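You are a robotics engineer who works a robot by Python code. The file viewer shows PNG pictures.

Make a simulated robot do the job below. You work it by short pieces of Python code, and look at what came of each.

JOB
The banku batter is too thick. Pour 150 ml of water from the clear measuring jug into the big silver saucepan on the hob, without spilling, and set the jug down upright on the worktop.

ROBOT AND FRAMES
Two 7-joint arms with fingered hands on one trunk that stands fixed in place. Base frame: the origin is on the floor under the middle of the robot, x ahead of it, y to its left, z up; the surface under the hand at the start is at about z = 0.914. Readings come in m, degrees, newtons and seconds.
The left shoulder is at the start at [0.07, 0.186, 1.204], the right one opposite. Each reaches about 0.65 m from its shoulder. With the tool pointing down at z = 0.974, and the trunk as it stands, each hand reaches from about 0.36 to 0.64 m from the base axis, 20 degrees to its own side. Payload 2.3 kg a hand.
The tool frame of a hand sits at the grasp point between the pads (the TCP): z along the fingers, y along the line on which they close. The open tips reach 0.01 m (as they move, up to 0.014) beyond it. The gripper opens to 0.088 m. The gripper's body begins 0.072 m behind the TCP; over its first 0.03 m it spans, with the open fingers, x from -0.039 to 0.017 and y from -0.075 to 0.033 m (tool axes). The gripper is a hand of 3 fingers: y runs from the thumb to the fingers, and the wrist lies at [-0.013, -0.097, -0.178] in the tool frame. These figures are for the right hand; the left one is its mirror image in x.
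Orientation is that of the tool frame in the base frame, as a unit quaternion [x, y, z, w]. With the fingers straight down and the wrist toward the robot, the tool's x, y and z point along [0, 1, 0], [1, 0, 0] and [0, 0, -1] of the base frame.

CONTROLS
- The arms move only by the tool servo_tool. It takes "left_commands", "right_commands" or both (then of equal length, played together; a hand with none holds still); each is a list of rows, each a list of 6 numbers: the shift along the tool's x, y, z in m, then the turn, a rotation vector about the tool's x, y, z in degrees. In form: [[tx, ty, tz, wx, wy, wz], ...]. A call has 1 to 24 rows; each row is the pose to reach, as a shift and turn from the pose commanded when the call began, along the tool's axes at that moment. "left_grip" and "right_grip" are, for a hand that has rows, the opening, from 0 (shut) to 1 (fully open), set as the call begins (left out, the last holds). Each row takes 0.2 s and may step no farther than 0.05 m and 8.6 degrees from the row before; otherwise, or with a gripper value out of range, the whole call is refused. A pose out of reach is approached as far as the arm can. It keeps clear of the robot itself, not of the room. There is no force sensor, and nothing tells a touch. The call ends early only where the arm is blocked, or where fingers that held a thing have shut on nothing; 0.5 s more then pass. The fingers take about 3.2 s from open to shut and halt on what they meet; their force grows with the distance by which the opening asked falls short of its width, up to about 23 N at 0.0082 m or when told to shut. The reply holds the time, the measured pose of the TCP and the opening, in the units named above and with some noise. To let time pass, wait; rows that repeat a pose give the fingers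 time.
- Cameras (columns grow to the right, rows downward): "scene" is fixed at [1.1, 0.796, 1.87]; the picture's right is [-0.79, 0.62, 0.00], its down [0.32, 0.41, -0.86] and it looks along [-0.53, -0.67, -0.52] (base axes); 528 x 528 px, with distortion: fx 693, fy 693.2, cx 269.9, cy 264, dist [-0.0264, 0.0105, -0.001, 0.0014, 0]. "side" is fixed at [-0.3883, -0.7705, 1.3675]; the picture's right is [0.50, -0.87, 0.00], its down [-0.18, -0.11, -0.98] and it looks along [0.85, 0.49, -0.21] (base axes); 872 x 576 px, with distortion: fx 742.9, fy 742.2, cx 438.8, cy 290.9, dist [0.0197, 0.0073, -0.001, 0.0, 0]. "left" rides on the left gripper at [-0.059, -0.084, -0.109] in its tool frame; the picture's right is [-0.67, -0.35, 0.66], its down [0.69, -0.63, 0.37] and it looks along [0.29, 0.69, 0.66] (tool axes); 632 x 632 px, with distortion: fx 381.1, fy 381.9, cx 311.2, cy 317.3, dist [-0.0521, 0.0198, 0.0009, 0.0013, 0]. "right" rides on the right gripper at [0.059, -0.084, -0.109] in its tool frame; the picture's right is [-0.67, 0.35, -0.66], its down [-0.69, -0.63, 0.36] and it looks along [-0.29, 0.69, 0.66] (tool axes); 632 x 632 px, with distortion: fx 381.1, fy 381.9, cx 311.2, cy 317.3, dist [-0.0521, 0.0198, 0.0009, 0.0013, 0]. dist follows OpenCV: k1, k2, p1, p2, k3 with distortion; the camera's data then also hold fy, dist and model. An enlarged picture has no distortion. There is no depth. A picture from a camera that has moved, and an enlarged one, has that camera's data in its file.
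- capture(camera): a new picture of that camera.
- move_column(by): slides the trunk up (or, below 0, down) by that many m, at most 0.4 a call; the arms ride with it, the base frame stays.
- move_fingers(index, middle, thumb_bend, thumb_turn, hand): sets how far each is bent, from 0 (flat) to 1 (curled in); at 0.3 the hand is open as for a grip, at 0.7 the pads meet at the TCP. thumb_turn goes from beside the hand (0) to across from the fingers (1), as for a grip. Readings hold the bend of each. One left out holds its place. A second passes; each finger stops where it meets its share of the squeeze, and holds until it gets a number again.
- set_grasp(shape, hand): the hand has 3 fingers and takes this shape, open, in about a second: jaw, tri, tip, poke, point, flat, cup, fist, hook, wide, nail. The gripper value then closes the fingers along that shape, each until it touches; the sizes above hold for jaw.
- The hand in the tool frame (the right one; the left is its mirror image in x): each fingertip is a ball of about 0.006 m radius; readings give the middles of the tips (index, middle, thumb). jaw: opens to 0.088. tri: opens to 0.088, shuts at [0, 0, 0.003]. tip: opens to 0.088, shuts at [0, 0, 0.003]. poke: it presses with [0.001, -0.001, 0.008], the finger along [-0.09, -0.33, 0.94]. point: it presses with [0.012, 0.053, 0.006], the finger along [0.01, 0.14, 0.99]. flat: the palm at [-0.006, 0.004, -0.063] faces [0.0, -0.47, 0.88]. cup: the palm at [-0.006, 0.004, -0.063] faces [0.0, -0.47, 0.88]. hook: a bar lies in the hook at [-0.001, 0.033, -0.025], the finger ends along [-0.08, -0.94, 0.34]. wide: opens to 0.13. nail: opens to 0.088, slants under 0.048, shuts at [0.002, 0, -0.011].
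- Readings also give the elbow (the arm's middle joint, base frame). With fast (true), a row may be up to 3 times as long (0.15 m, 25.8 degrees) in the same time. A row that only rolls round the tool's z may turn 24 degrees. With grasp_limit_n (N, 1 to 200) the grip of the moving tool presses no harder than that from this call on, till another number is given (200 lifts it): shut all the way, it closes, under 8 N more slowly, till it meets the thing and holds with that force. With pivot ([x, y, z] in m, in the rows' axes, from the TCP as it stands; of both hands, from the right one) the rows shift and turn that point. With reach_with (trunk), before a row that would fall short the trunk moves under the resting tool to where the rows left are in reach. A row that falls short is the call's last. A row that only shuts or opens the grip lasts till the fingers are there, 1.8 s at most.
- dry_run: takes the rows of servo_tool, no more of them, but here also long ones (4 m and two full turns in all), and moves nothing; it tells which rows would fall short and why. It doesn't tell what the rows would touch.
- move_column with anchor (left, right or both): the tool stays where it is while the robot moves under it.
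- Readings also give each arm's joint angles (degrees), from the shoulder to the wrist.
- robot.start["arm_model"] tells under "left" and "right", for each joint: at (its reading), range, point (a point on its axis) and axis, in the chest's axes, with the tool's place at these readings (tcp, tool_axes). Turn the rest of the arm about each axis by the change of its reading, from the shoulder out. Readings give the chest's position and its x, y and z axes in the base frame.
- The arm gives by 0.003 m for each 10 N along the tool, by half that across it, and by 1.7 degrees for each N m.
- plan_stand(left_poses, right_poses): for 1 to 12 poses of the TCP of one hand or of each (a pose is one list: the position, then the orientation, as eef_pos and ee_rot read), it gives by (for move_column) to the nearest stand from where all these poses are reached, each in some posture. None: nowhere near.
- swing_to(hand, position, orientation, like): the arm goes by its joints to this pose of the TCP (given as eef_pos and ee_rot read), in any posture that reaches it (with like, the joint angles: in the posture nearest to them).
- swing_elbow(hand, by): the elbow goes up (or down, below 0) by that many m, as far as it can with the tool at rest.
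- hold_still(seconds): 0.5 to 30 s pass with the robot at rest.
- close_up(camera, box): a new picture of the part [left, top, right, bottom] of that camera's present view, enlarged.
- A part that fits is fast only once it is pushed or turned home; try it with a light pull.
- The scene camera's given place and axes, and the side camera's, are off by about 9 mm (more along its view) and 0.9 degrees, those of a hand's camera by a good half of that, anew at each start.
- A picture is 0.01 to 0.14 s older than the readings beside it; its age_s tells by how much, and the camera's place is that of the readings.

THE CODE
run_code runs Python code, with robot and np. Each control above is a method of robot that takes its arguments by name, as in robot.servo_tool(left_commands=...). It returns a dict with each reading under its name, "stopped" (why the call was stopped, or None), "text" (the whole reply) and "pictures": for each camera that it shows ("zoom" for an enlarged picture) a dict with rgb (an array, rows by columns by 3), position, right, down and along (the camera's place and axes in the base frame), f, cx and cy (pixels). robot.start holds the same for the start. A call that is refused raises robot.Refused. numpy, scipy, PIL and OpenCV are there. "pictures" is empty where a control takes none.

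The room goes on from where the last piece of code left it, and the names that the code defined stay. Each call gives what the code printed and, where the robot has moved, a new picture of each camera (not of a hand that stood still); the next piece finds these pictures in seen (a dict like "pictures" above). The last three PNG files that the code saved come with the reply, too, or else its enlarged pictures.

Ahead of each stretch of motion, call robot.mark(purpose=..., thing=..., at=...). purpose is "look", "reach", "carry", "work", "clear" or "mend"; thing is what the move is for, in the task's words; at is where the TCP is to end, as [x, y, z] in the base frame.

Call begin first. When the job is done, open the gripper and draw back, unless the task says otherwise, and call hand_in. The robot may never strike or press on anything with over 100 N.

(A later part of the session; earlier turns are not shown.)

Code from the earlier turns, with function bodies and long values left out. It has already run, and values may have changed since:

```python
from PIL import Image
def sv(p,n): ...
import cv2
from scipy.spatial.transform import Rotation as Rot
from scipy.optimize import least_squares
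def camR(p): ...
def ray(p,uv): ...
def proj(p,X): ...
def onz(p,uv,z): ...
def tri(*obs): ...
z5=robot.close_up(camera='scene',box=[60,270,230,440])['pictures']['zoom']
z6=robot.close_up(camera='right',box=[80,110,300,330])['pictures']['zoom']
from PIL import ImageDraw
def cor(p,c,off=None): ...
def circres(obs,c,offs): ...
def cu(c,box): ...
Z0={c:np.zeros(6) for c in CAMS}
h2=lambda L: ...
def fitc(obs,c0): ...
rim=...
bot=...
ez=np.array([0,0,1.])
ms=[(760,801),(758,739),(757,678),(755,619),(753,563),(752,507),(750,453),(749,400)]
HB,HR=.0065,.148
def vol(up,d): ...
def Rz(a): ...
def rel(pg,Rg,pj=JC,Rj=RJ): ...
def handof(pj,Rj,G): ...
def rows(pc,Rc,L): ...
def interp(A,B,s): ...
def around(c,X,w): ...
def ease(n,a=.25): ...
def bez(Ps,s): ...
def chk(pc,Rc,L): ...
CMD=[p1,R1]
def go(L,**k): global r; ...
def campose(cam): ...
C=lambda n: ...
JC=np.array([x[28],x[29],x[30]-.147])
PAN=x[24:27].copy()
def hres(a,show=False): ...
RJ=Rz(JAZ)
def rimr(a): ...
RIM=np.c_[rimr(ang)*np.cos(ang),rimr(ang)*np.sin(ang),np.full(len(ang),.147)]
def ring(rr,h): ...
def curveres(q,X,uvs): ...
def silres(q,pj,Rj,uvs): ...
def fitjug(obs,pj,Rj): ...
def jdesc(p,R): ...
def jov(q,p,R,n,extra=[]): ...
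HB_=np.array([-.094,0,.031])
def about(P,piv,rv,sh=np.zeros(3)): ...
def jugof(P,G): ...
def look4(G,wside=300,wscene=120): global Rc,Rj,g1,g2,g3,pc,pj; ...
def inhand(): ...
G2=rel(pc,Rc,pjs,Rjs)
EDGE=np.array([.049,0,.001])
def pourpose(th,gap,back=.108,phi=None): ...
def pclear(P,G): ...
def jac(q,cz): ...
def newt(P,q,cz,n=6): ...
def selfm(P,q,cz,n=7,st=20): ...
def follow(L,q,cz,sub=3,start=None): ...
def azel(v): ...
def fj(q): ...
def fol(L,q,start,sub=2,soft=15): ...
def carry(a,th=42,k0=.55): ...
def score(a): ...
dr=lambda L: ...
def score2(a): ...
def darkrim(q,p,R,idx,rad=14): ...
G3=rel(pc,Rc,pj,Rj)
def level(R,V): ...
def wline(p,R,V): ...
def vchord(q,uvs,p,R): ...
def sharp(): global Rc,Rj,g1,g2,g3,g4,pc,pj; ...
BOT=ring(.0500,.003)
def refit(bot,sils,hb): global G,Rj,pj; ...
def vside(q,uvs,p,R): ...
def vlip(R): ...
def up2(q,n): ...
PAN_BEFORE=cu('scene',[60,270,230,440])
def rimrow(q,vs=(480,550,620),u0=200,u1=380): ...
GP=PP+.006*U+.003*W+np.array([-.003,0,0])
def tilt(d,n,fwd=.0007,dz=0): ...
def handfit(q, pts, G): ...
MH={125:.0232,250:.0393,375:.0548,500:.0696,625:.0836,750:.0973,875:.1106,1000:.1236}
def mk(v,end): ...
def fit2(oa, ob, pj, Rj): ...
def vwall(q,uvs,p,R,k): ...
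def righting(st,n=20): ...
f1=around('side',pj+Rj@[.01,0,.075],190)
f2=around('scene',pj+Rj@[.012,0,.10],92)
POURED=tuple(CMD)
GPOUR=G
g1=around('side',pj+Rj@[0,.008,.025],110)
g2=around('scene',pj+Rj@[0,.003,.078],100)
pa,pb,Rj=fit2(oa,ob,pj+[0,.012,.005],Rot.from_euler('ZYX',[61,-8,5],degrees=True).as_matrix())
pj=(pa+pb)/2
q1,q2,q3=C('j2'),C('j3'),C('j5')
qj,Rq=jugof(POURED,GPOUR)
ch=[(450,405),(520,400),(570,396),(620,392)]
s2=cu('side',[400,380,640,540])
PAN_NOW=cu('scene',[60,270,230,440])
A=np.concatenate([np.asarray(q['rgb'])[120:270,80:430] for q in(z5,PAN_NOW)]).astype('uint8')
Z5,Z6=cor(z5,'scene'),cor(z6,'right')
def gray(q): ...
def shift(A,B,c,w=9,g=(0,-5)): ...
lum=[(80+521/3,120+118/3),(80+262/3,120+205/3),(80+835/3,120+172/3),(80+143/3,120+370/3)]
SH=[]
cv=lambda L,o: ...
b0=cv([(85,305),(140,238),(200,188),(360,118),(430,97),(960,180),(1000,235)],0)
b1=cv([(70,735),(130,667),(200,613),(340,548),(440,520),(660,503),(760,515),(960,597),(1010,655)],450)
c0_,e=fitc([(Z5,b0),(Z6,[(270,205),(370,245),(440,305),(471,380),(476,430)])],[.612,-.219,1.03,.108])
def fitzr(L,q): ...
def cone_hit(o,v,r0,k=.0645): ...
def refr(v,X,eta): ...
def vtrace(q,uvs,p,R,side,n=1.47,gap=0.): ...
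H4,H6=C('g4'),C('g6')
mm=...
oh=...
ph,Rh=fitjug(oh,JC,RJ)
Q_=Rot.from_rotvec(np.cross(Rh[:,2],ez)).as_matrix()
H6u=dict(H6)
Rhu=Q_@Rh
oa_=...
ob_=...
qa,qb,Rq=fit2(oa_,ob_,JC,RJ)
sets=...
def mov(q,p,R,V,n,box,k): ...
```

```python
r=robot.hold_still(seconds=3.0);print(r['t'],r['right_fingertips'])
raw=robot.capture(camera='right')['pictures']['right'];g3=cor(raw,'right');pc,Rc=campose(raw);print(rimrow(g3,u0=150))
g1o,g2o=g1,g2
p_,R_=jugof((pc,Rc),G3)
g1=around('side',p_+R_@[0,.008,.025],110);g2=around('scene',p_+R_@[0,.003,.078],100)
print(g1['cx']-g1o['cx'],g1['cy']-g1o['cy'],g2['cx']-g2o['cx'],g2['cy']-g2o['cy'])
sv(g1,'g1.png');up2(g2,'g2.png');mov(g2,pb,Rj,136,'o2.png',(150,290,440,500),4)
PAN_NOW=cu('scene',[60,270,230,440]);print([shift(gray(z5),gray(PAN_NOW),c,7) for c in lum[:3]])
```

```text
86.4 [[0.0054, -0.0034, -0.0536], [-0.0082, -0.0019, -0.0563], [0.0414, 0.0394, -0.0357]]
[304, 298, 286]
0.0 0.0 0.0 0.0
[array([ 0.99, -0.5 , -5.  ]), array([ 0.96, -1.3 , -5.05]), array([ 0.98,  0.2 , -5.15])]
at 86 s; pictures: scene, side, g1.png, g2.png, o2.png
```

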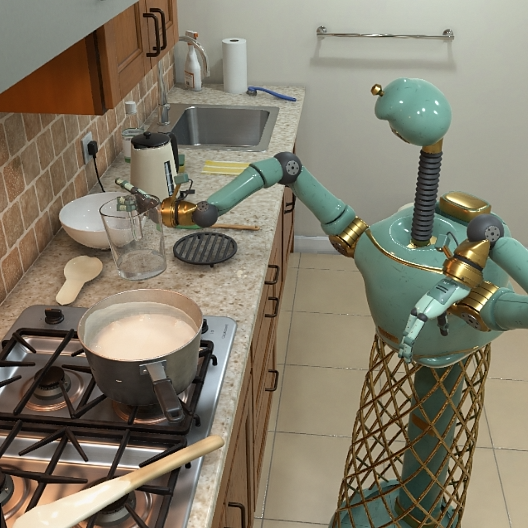

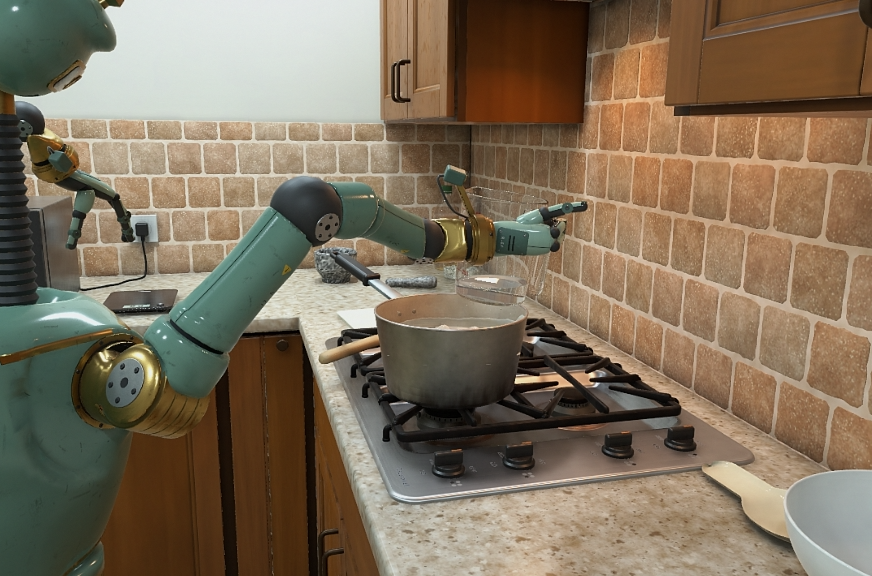

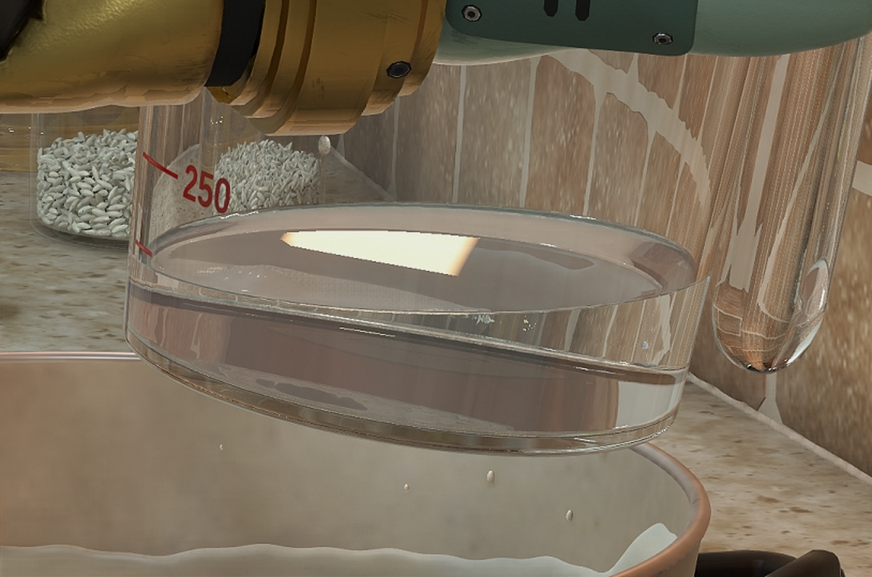

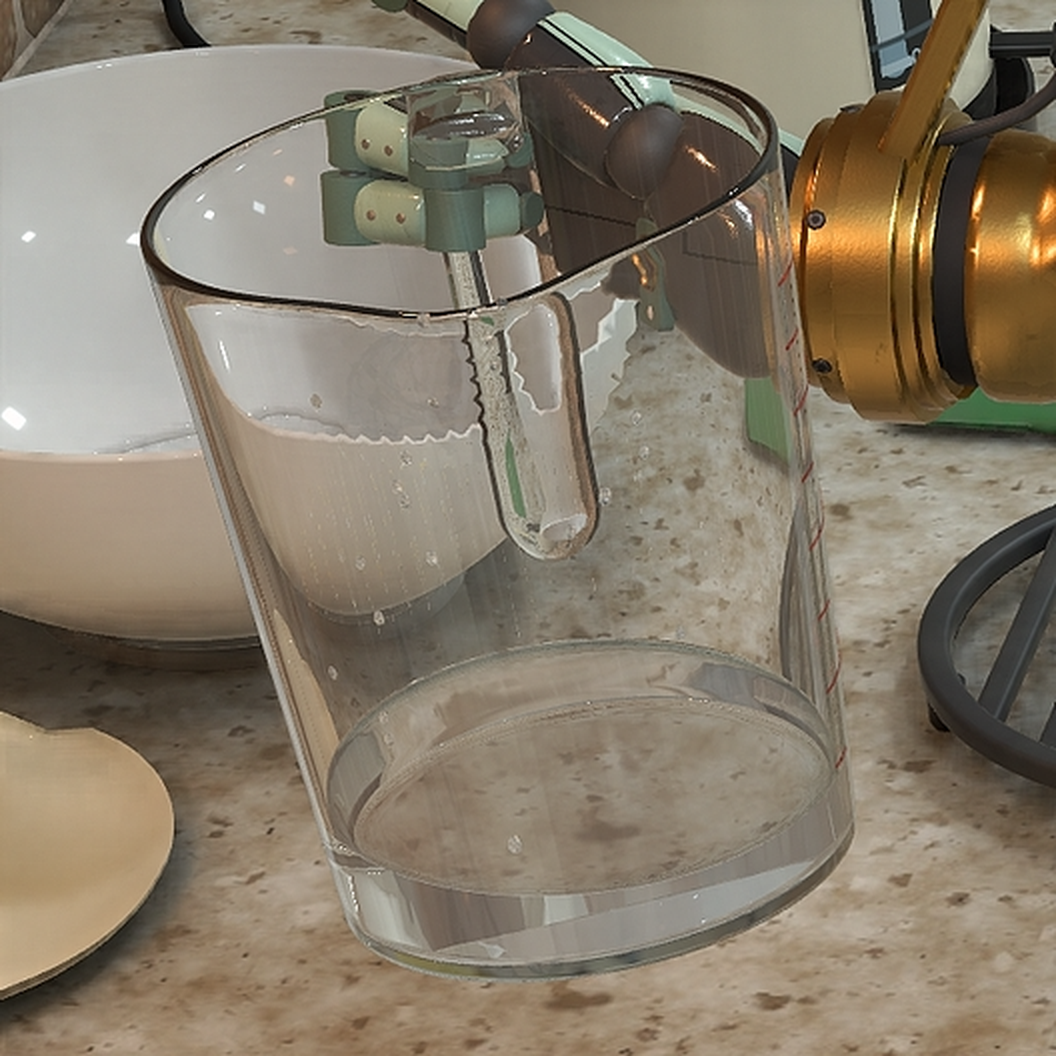

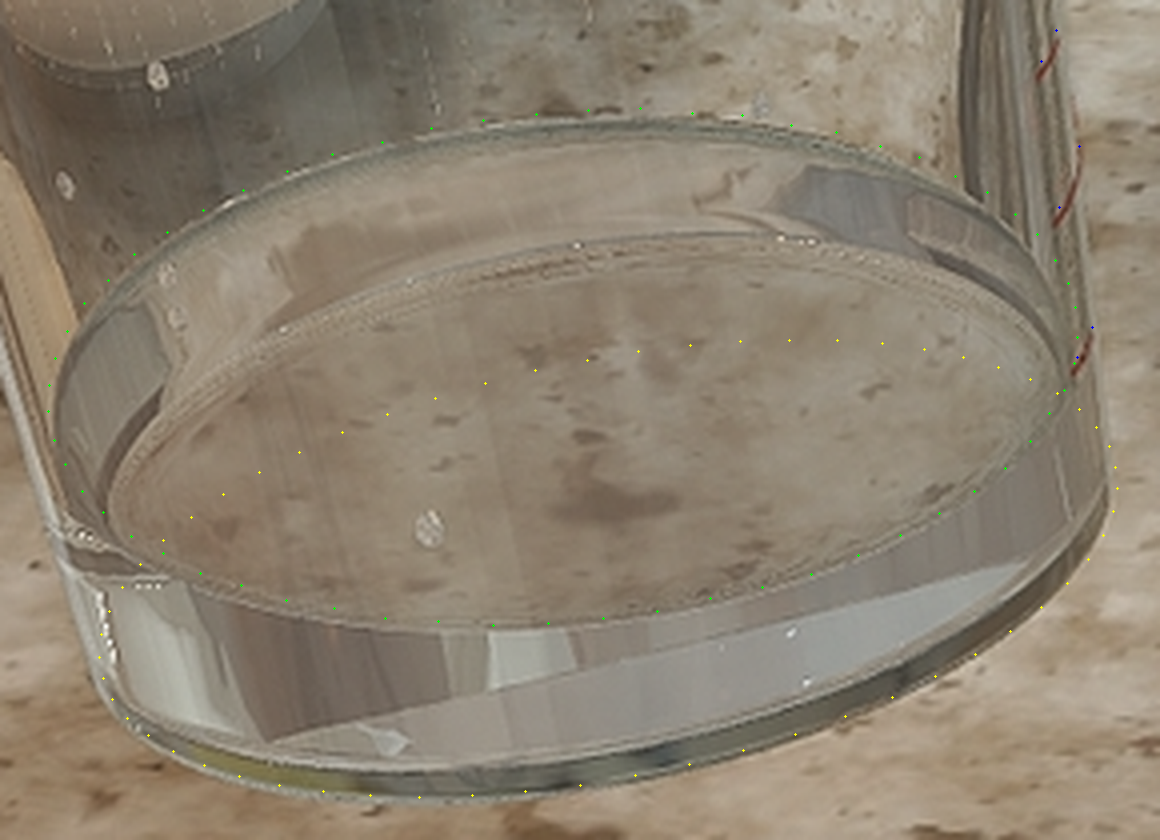

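```python
oa=[(g1,BOT,[(127,342),(165,373),(235,402),(325,426),(425,445),(525,456),(605,454),(660,437)]),(g1,'s',[(126,304),(136,165),(694,352),(715,245)]),(g1,HB_,(762,367)),
(g1,mk(125,0),(136,241)),(g1,mk(125,1),(152,255)),(g1,mk(250,0),(143,154)),(g1,mk(250,1),(178,177))]
ob=[(g2,RIM,h2([(147,240),(164,199),(219,156),(299,118),(379,96),(560,71),(680,75),(745,98),(772,142),(744,186),(679,225),(599,264),(519,296),(439,314),(379,311),(299,304),(219,292),(169,273)])),
(g2,BOT,h2([(364,940),(414,969),(494,980),(594,975),(694,954),(774,917),(834,868)])),(g2,'s',h2([(164,323),(241,582),(334,882),(798,306),(828,585),(853,805)])),(g2,HB_,h2([(553,553)])[0])]
for v,uv in zip(range(125,1001,125),h2([(835,769),(827,694),(818,621),(809,552),(802,484),(794,415),(785,351),(777,287)])): ob.append((g2,mk(v,0),uv))
pa,pb,Rj=fit2(oa,ob,pj,Rj);pj=(pa+pb)/2;jdesc(pj,Rj);print(pa-pb);G=G4=rel(pc,Rc,pj,Rj);inhand()
sets2=dict(side=(g1,[(200,286),(300,305),(400,312),(500,313),(600,307)],[(200,221),(280,208),(380,202),(480,206),(580,217)],pa,Rj),
scene=(g2,h2([(400,877),(480,893),(560,894),(640,883),(720,859),(790,817)]),h2([(400,692),(480,657),(560,641),(640,640),(720,654),(790,685)]),pb,Rj))
for k,(q,nr,fr,p,R) in sets2.items():
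    a_,b_=vtrace(q,nr,p,R,0,gap=.0003),vtrace(q,fr,p,R,1,gap=.0003);print(k,np.round(a_),np.round(b_),round((a_.mean()+b_.mean())/2,1))
mov(g1,pa,Rj,130,'o1.png',(100,130,420,460),3)
```

```text
res [ 0.1  0.4  0.5  0.6  0.3 -0.4 -0.7 -0.5 -0.1  0.1  0.7 -0.1 -0.1  0.8
  0.8  0.1  0.2 -0.5  0.9 -0.1  0.1 -0.4  0.   0.1 -0.1 -0.5 -0.1  0.2
 -0.2  0.2  0.4  0.1  0.5 -0.   1.   0.7  0.4 -0.2 -0.1 -0.3  1.1  0.5
  0.6  0.3 -0.3  0.1  0.4  0.6  0.6 -0.1  0.3  0.1  0.2  0.7  0.  -0.3
 -0.7 -0.4 -0.7 -0.3 -0.7 -0.2 -0.9 -0.3 -0.7 -0.2 -0.2  0.  -0.3  0.2
 -0.3 -0.3 -0.3 -0.1]
base [ 0.5461 -0.3173  1.1342] yaw,pitch,roll [62.99 -5.9   4.93] tilt 7.68 lowest 1.1277 lip [ 0.5826 -0.2737  1.2882]
[-0.0021 -0.0022 -0.0005]
0.08 x,u,w [-0.036   0.0054 -0.0003]
0.1 x,u,w [-0.0165  0.0059  0.004 ]
0.12 x,u,w [0.0031 0.0065 0.0083]
e,n,z in x,u,w [[-0.165   0.1713  0.9713]
 [-0.7003 -0.7137  0.0069]
 [ 0.6944 -0.679   0.2377]]
[ 0.0054 -0.0021  0.0118]
[-0.0082 -0.002   0.0087]
[0.0414 0.0441 0.0074]
side [139. 137. 138. 137. 134.] [138. 137. 139. 137. 137.] 137.4
scene [134. 138. 141. 144. 145. 152.] [136. 140. 142. 141. 139. 142.] 141.1
at 86 s; pictures: o1.png
```

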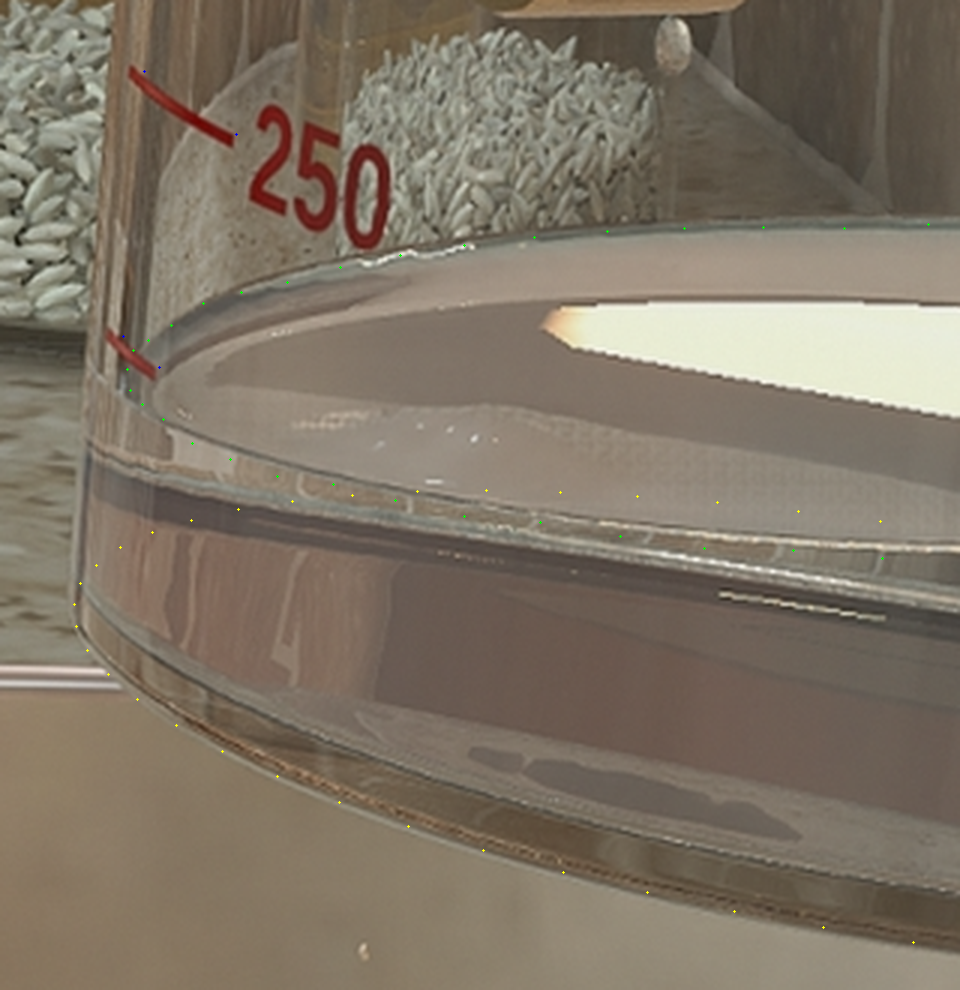

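```python
CMD[:]=pc,Rc
Rf=Rot.from_euler('ZYX',[70.17,68.2,14.64],degrees=True).as_matrix();pf=np.array([.5355,-.330,1.1525])
ax=np.cross(ez,Rf[:,2]);ax/=np.linalg.norm(ax)
en=handof(*about((pf,Rf),pf+Rf@EDGE,-ax*1.0),G4);st=tuple(CMD)
a,b=st[0]+st[1]@GP,en[0]+en[1]@GP;L=[]
for s in ease(22,.35):
    R=interp(st,en,s)[1];gp=bez([a,a+(b-a)*.38+[0,0,.055],a+(b-a)*.72+[0,0,.045],b],s);L.append((gp-R@GP,R))
cl=[min(pclear(P,g_)[0] for g_ in(G4,GPOUR,G3)) for P in L];print(cl,chk(pc,Rc,L));assert min(cl)>12
assert 'every row' in robot.dry_run(right_commands=rows(*CMD,L))['text']
robot.mark(purpose='work',thing='pour 150 ml of water from the clear measuring jug into the big silver saucepan',at=[float(v) for v in L[-1][0]])
go(L)
sharp();print(rimrow(g3,u0=150))
```

```text
[39, 40, 41, 43, 45, 48, 49, 51, 51, 49, 47, 44, 40, 36, 31, 27, 24, 22, 20, 18, 17, 17] (np.float64(0.013545621228727715), np.float64(5.129981321604487))
{'t': 91.8, 'stopped': None, 'right_eef_pos': [0.633, -0.2863, 1.2651], 'right_ee_rot': [0.744, 0.284, 0.491, 0.353], 'right_gripper_width': 0.0, 'right_bend': [1.0, 1.0, 0.77, 0.13], 'right_fingertips': [[0.0062, -0.0021, -0.0539], [-0.0082, -0.0023, -0.057], [0.0414, 0.0394, -0.0357]], 'right_joint angles': [137.9, -2.0, -6.2, 64.7, 49.8, 43.7, -10.1], 'right_elbow': [0.2411, -0.1832, 1.2678], 'chest position': [0.0055, 0.0006, 1.1138]}
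["right joints allow a turn about the tool's z of: [40.0, -110.0]"]
err mm [-1.   0.9 -1. ] deg [-0.16  0.08  0.21]
base [ 0.5341 -0.331   1.1513] yaw,pitch,roll [70.17 67.29 14.36] tilt 68.04 lowest 1.1059 lip [ 0.6228 -0.1932  1.1412]
[278, 254, 229]
at 92 s; pictures: scene, right, side, g1.png, g2.png, g3.png
```

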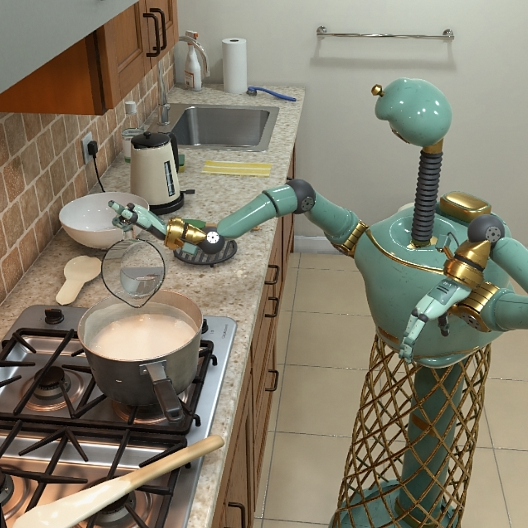

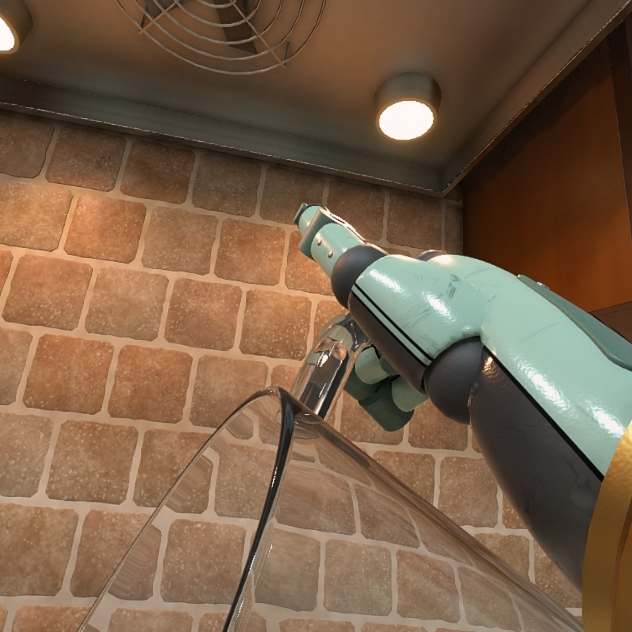

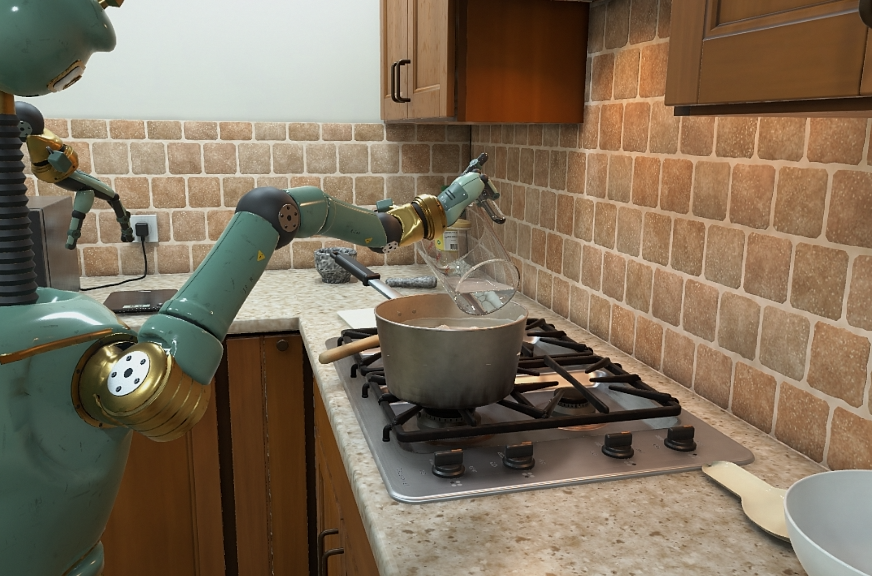

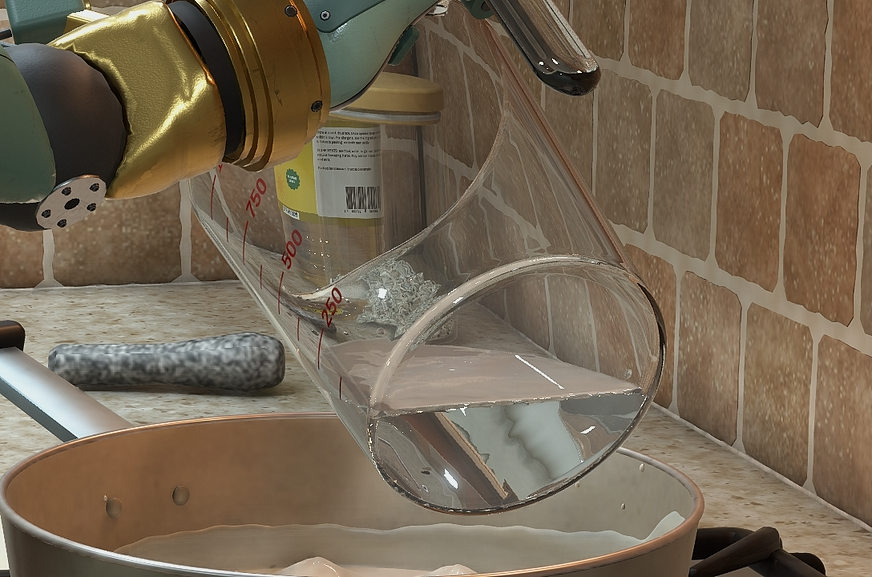

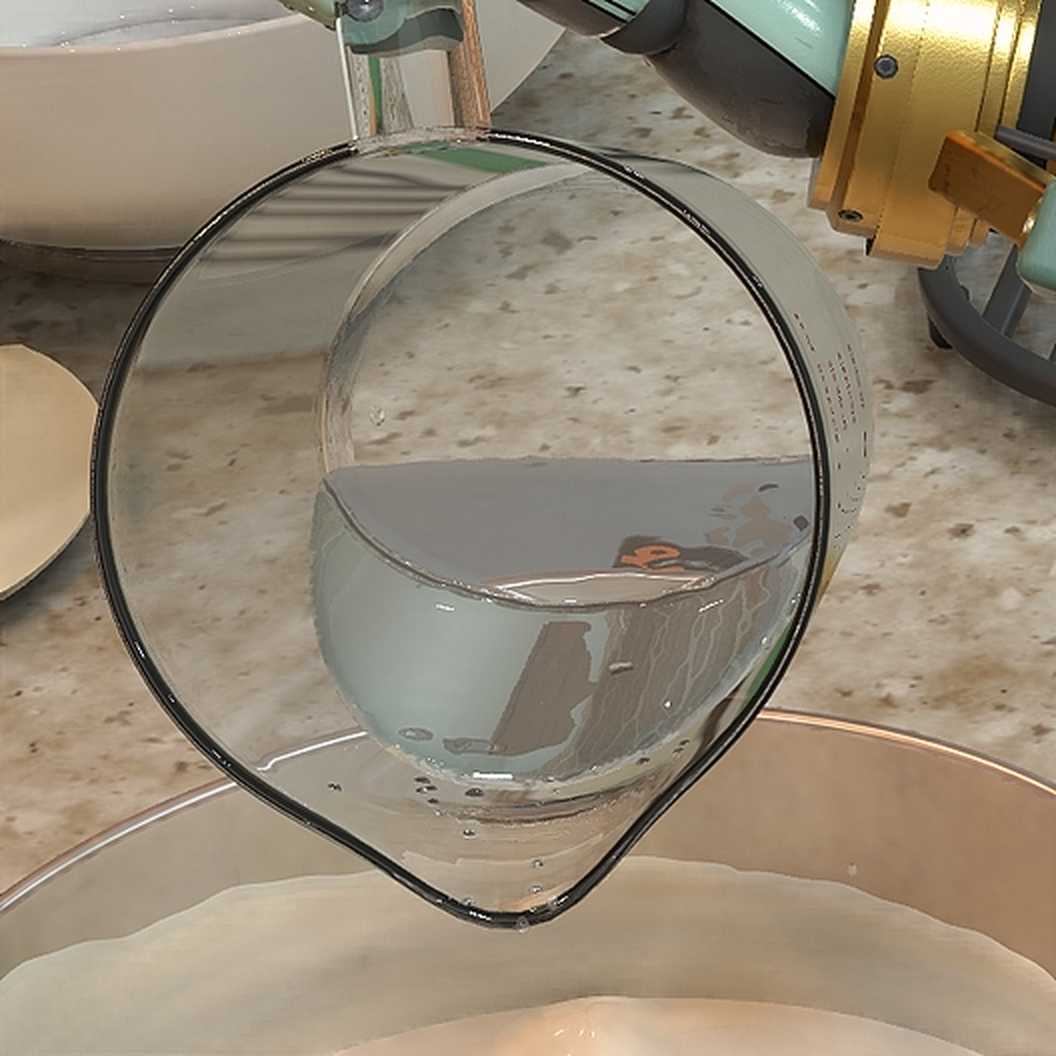

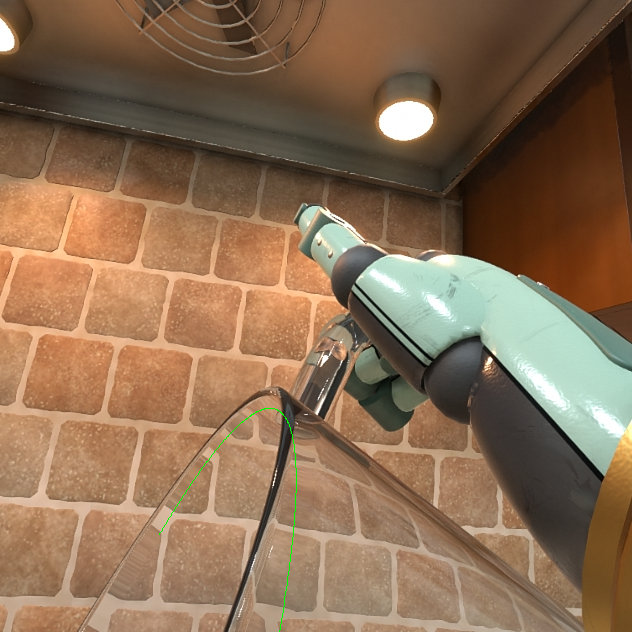

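```python
def sideobs(q,bot_,sil_,hb,marks):
    o=[(q,BOT,bot_),(q,'s',sil_),(q,HB_,hb)]
    for i,(a_,b_) in enumerate(marks): o+=[(q,mk(125*(i+1),0),a_),(q,mk(125*(i+1),1),b_)]
    return o
oa=sideobs(g1,[(368,440),(382,476),(420,504),(470,515),(530,504),(590,471),(640,423),(665,360),(661,313),(637,277)],[(205,226),(280,342),(355,446),(620,243)],(581,90),[((340,397),(341,376)),((317,368),(322,327)),((297,341),(299,319)),((277,314),(283,273)),((259,288),(262,266)),((242,264),(248,222)),((226,241),(228,219))])
ob=[(g2,RIM,h2([(100,490),(114,385),(160,285),(228,210),(303,162),(540,140),(640,176),(730,244),(793,338),(823,480),(811,592),(760,700),(685,788),(625,851),(572,900),(445,903),(385,866),(305,815),(222,759),(150,670),(111,578)])),(g2,BOT,h2([(660,158),(730,181),(800,235),(852,315),(875,420),(860,520)]))]
pa,pb,Rj=fit2(oa,ob,*about((pj,Rj),pc+Rc@GP,-ax*4));pj=(pa+pb)/2;jdesc(pj,Rj);print(pa-pb);G=G5=rel(pc,Rc,pj,Rj)
print('scene chord',vchord(g2,h2([(380,465),(460,460),(540,458),(620,460),(700,459),(780,458)]),pb,Rj),'holds',vlip(Rj))
print('scene wall',vwall(g2,h2([(311,570),(322,660),(360,725),(420,768),(500,784),(600,771),(700,720)]),pb,Rj,1))
ch=[(440,409),(500,402),(560,396),(610,393)];print('side chord',vside(g1,ch,pa,Rj),vchord(g1,ch,pa,Rj))
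T5=np.degrees(np.arccos(Rj[2,2]));print(T5,pclear((pc,Rc),G))
if 63<T5<65.5:
    tilt(69.7-T5,9,fwd=.0008,dz=-.001)
    r=robot.hold_still(seconds=.6)
    sharp();print(r['t'],rimrow(g3,u0=150))
    jov(g2,pj+(pb-pa)/2,Rj,'g3.png',[wline(pj+(pb-pa)/2,Rj,122),ring(.0481,HB)@Rj.T+pj+(pb-pa)/2])
```

```text
res [ 0.1 -0.4 -1.1 -0.4 -0.2 -0.4  0.4  0.2  0.5  1.4 -0.9  1.1  0.8  0.2
 -0.4 -1.  -0.1 -0.2 -0.2  1.   0.4 -0.7 -0.   0.9  0.3 -1.3 -0.2  0.1
  0.6 -1.2 -0.2  0.1  0.7 -0.9 -0.2  0.3  0.7 -1.  -0.2  0.4  0.7 -1.
  0.   0.2  0.1  0.  -0.2 -0.2 -0.3  0.2 -0.2 -0.5 -0.3  0.6  0.4  0.2
 -0.6 -0.5  0.2  0.1 -0.5 -0.1 -0.2 -0.  -0.1  0.6 -0.1 -0.2 -0.1 -0.1
 -0.4 -0.6 -0.6 -0.2]
base [ 0.5374 -0.3205  1.148 ] yaw,pitch,roll [66.59 63.05 12.26] tilt 63.72 lowest 1.1041 lip [ 0.6303 -0.1851  1.1502]
[-0.0041 -0.0043 -0.0013]
scene chord [122, 128, 129, 125, 125, 126] holds 180.79907462388118
scene wall [130, 137, 133, 123, 109, 113, 138]
side chord [140, 145, 148, 143] [121, 126, 128, 124]
63.717062256151024 (22, 111, 1.103, 64)
{'t': 96.4, 'stopped': None, 'right_eef_pos': [0.6339, -0.2856, 1.261], 'right_ee_rot': [0.742, 0.317, 0.456, 0.375], 'right_gripper_width': 0.0, 'right_bend': [1.0, 1.0, 0.77, 0.13], 'right_fingertips': [[0.0062, -0.0021, -0.0539], [-0.0082, -0.0023, -0.057], [0.0414, 0.0394, -0.0357]], 'right_joint angles': [138.2, -2.6, -7.5, 65.4, 48.2, 42.0, -13.4], 'right_elbow': [0.2373, -0.1789, 1.266], 'chest position': [0.0056, 0.0008, 1.1138]}
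["right joints allow a turn about the tool's z of: [40.0, -100.0]"]
err mm [-1.6 -0.4 -1.4] deg [-0.33 -0.01  0.45]
base [ 0.5316 -0.3285  1.1548] yaw,pitch,roll [69.58 69.01 15.49] tilt 69.81 lowest 1.1089 lip [ 0.624  -0.1937  1.1396]
97.0 [267, 241, 213]
at 97 s; pictures: scene, right, side, g1.png, g2.png, g3.png
```

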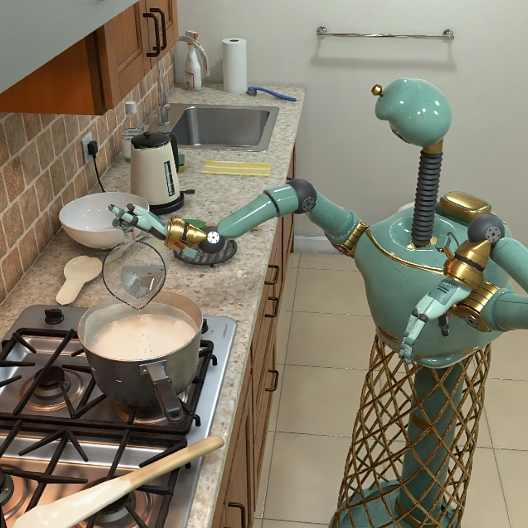

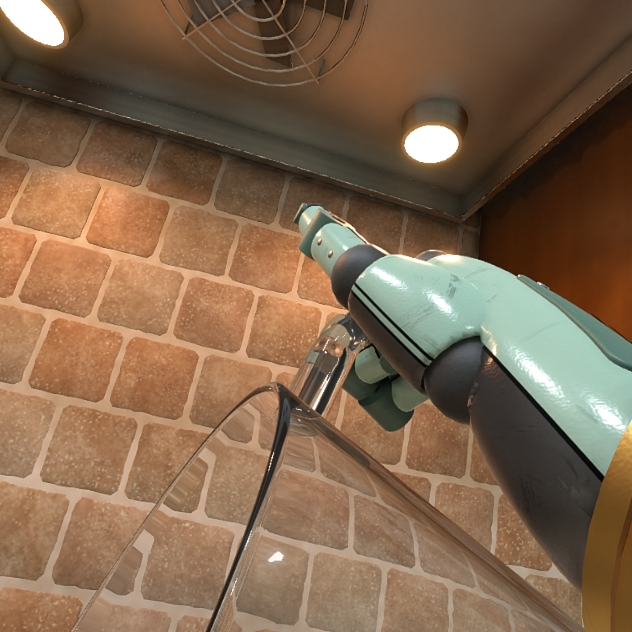

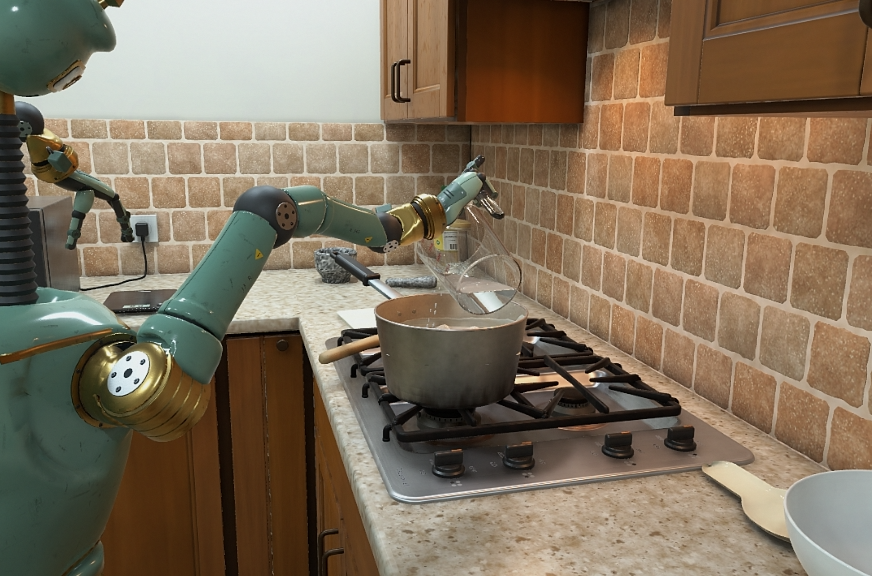

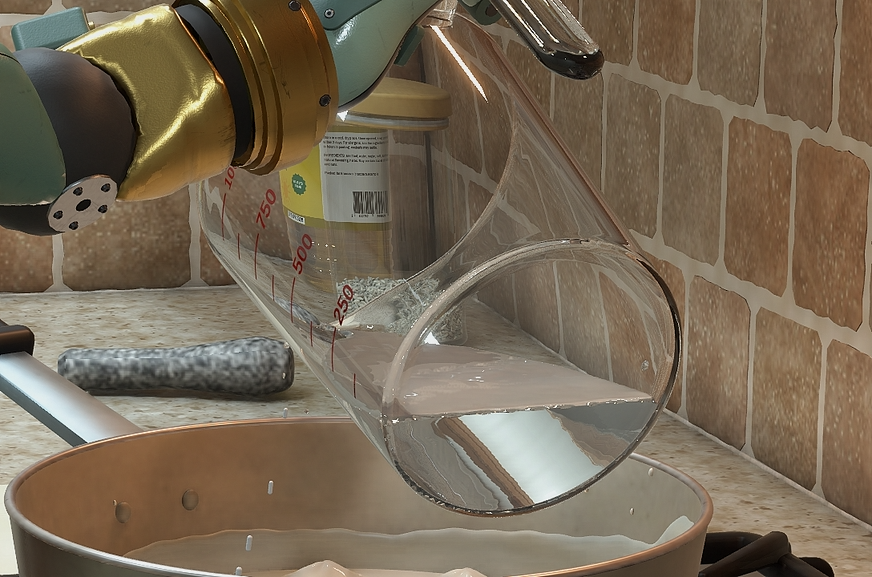

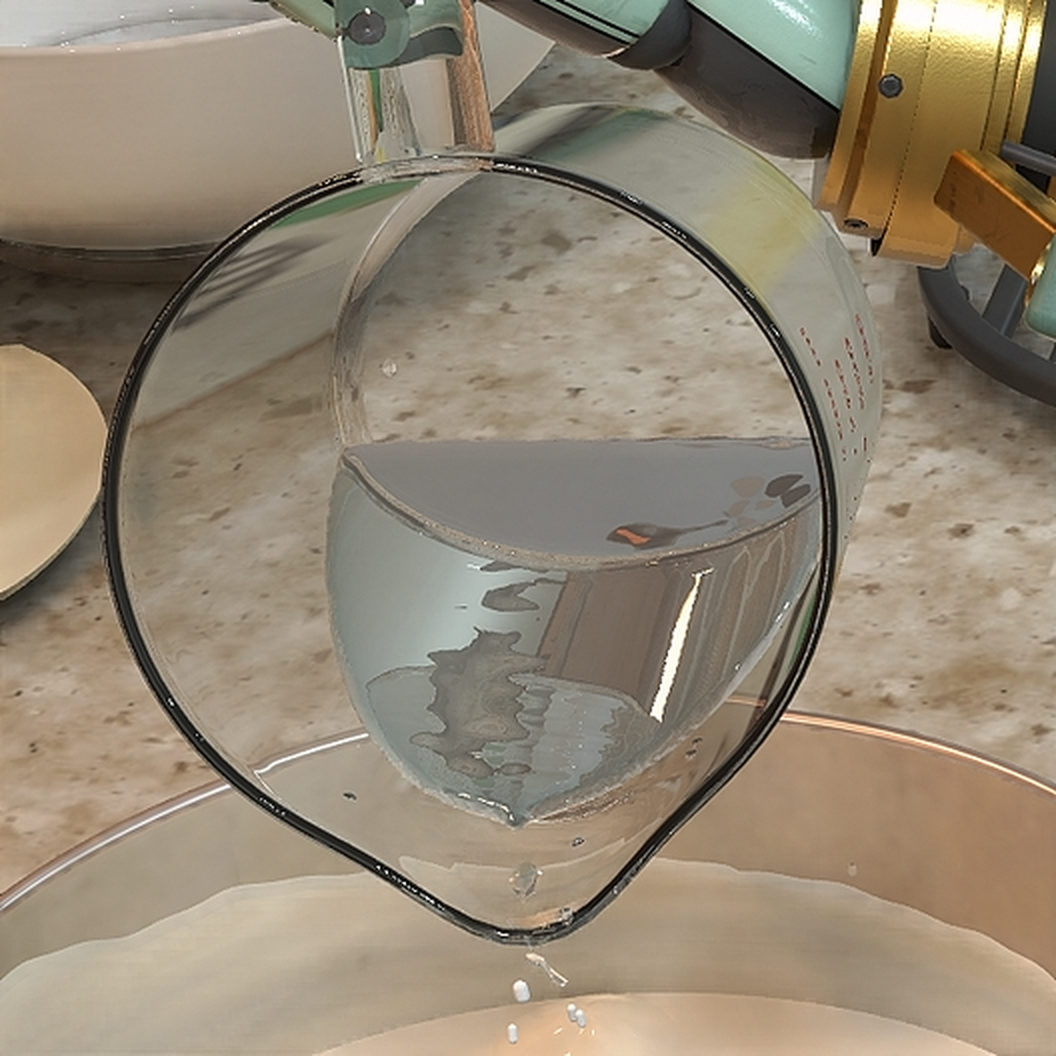

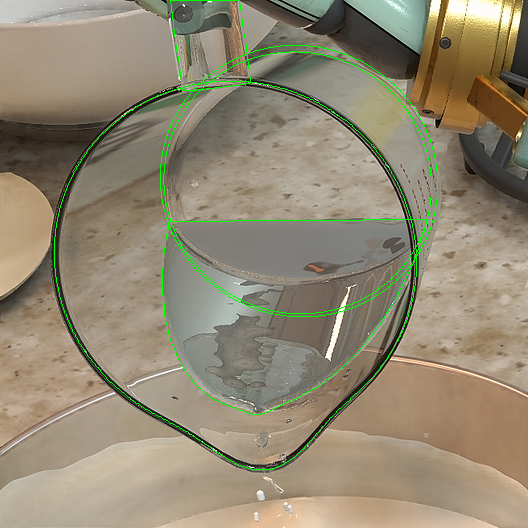

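```python
oa=sideobs(g1,[(383,436),(397,474),(435,505),(485,517),(545,507),(605,474),(655,422),(682,357),(678,303),(654,265)],[(222,262),(295,350),(368,440),(630,234)],(586,74),[((355,397),(356,374)),((331,371),(335,327)),((311,346),(312,323)),((291,322),(295,278)),((273,300),(274,277)),((255,279),(258,234)),((239,259),(239,235))])
ob=[(g2,RIM,darkrim(g2,pj+(pb-pa)/2,Rj,list(range(40,690,20)),6)),(g2,BOT,h2([(560,107),(630,105),(710,127),(780,170),(840,238),(876,325),(882,410)]))]
pa,pb,Rj=fit2(oa,ob,pj,Rj);pj=(pa+pb)/2;jdesc(pj,Rj);G=G6=rel(pc,Rc,pj,Rj)
print('scene chord',vchord(g2,h2([(400,442),(470,440),(540,439),(620,439),(700,438),(780,437)]),pb,Rj),'holds',vlip(Rj))
print('scene wall',vwall(g2,h2([(326,560),(337,650),(366,725),(410,780),(460,808),(610,790),(690,722)]),pb,Rj,1))
ch=[(450,414),(520,409),(570,404),(620,401)];print('side chord',vside(g1,ch,pa,Rj),vchord(g1,ch,pa,Rj))
def righting(st,n=20):
    Ru=Rz(62);pu=PAN-.13*Ru[:,0]+[0,0,.034];en=handof(pu,Ru,G4)
    a,b=st[0]+st[1]@GP,en[0]+en[1]@GP;L=[]
    for s in ease(n,.25):
        R=interp(st,en,s)[1];gp=bez([a,a+(b-a)*.28+[0,0,.05],a+(b-a)*.62+[0,0,.06],b],s);L.append((gp-R@GP,R))
    return L
print([min(pclear(P,g_)[0] for g_ in(G6,G4,G2)) for P in righting((pc,Rc))])
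r=robot.hold_still(seconds=.6);print(r['t'])
sharp();print(rimrow(g3,u0=150))
jov(g2,pj+(pb-pa)/2,Rj,'g3.png',[wline(pj+(pb-pa)/2,Rj,120),ring(.0481,HB)@Rj.T+pj+(pb-pa)/2])
```

```text
res [ 0.4  0.5 -0.2 -0.3 -0.5 -0.7 -0.3  0.4  0.9  1.5 -0.3 -0.3  0.2  0.
 -0.8 -1.7 -0.1 -0.8 -0.5  0.6  0.4 -1.1 -0.1  0.7  0.2 -1.2 -0.3  0.1
  0.3 -1.  -0.3  0.4  0.3 -1.  -0.2  0.2  0.5 -1.1  0.1  0.5  0.4 -1.1
  0.1  0.3  1.   0.9  0.7 -0.   0.1 -0.1 -0.1 -0.2 -0.3 -0.2 -0.3 -0.3
 -0.3 -0.   0.4  0.6  0.4 -0.1  0.2  0.1  0.7  0.1  0.  -0.  -0.  -0.1
 -0.1 -0.1 -0.1  0.   0.  -0.6  0.1 -0.1 -0.   0.  -0.1 -0.2 -0.4 -0.4
  0.1  0.4]
base [ 0.5297 -0.3287  1.1522] yaw,pitch,roll [69.38 68.01 15.84] tilt 68.88 lowest 1.1065 lip [ 0.6234 -0.1944  1.1396]
scene chord [126, 128, 129, 128, 129, 130] holds 97.80638642023943
scene wall [130, 122, 120, 123, 125, 131, 98]
side chord [145, 142, 144, 140] [127, 124, 127, 122]
[17, 18, 20, 24, 26, 29, 31, 31, 32, 33, 35, 36, 35, 34, 31, 27, 23, 20, 18, 18]
100.7
base [ 0.5297 -0.3287  1.1522] yaw,pitch,roll [69.38 68.01 15.84] tilt 68.88 lowest 1.1065 lip [ 0.6234 -0.1944  1.1396]
[265, 238, 210]
at 101 s; pictures: scene, side, g1.png, g2.png, g3.png
```

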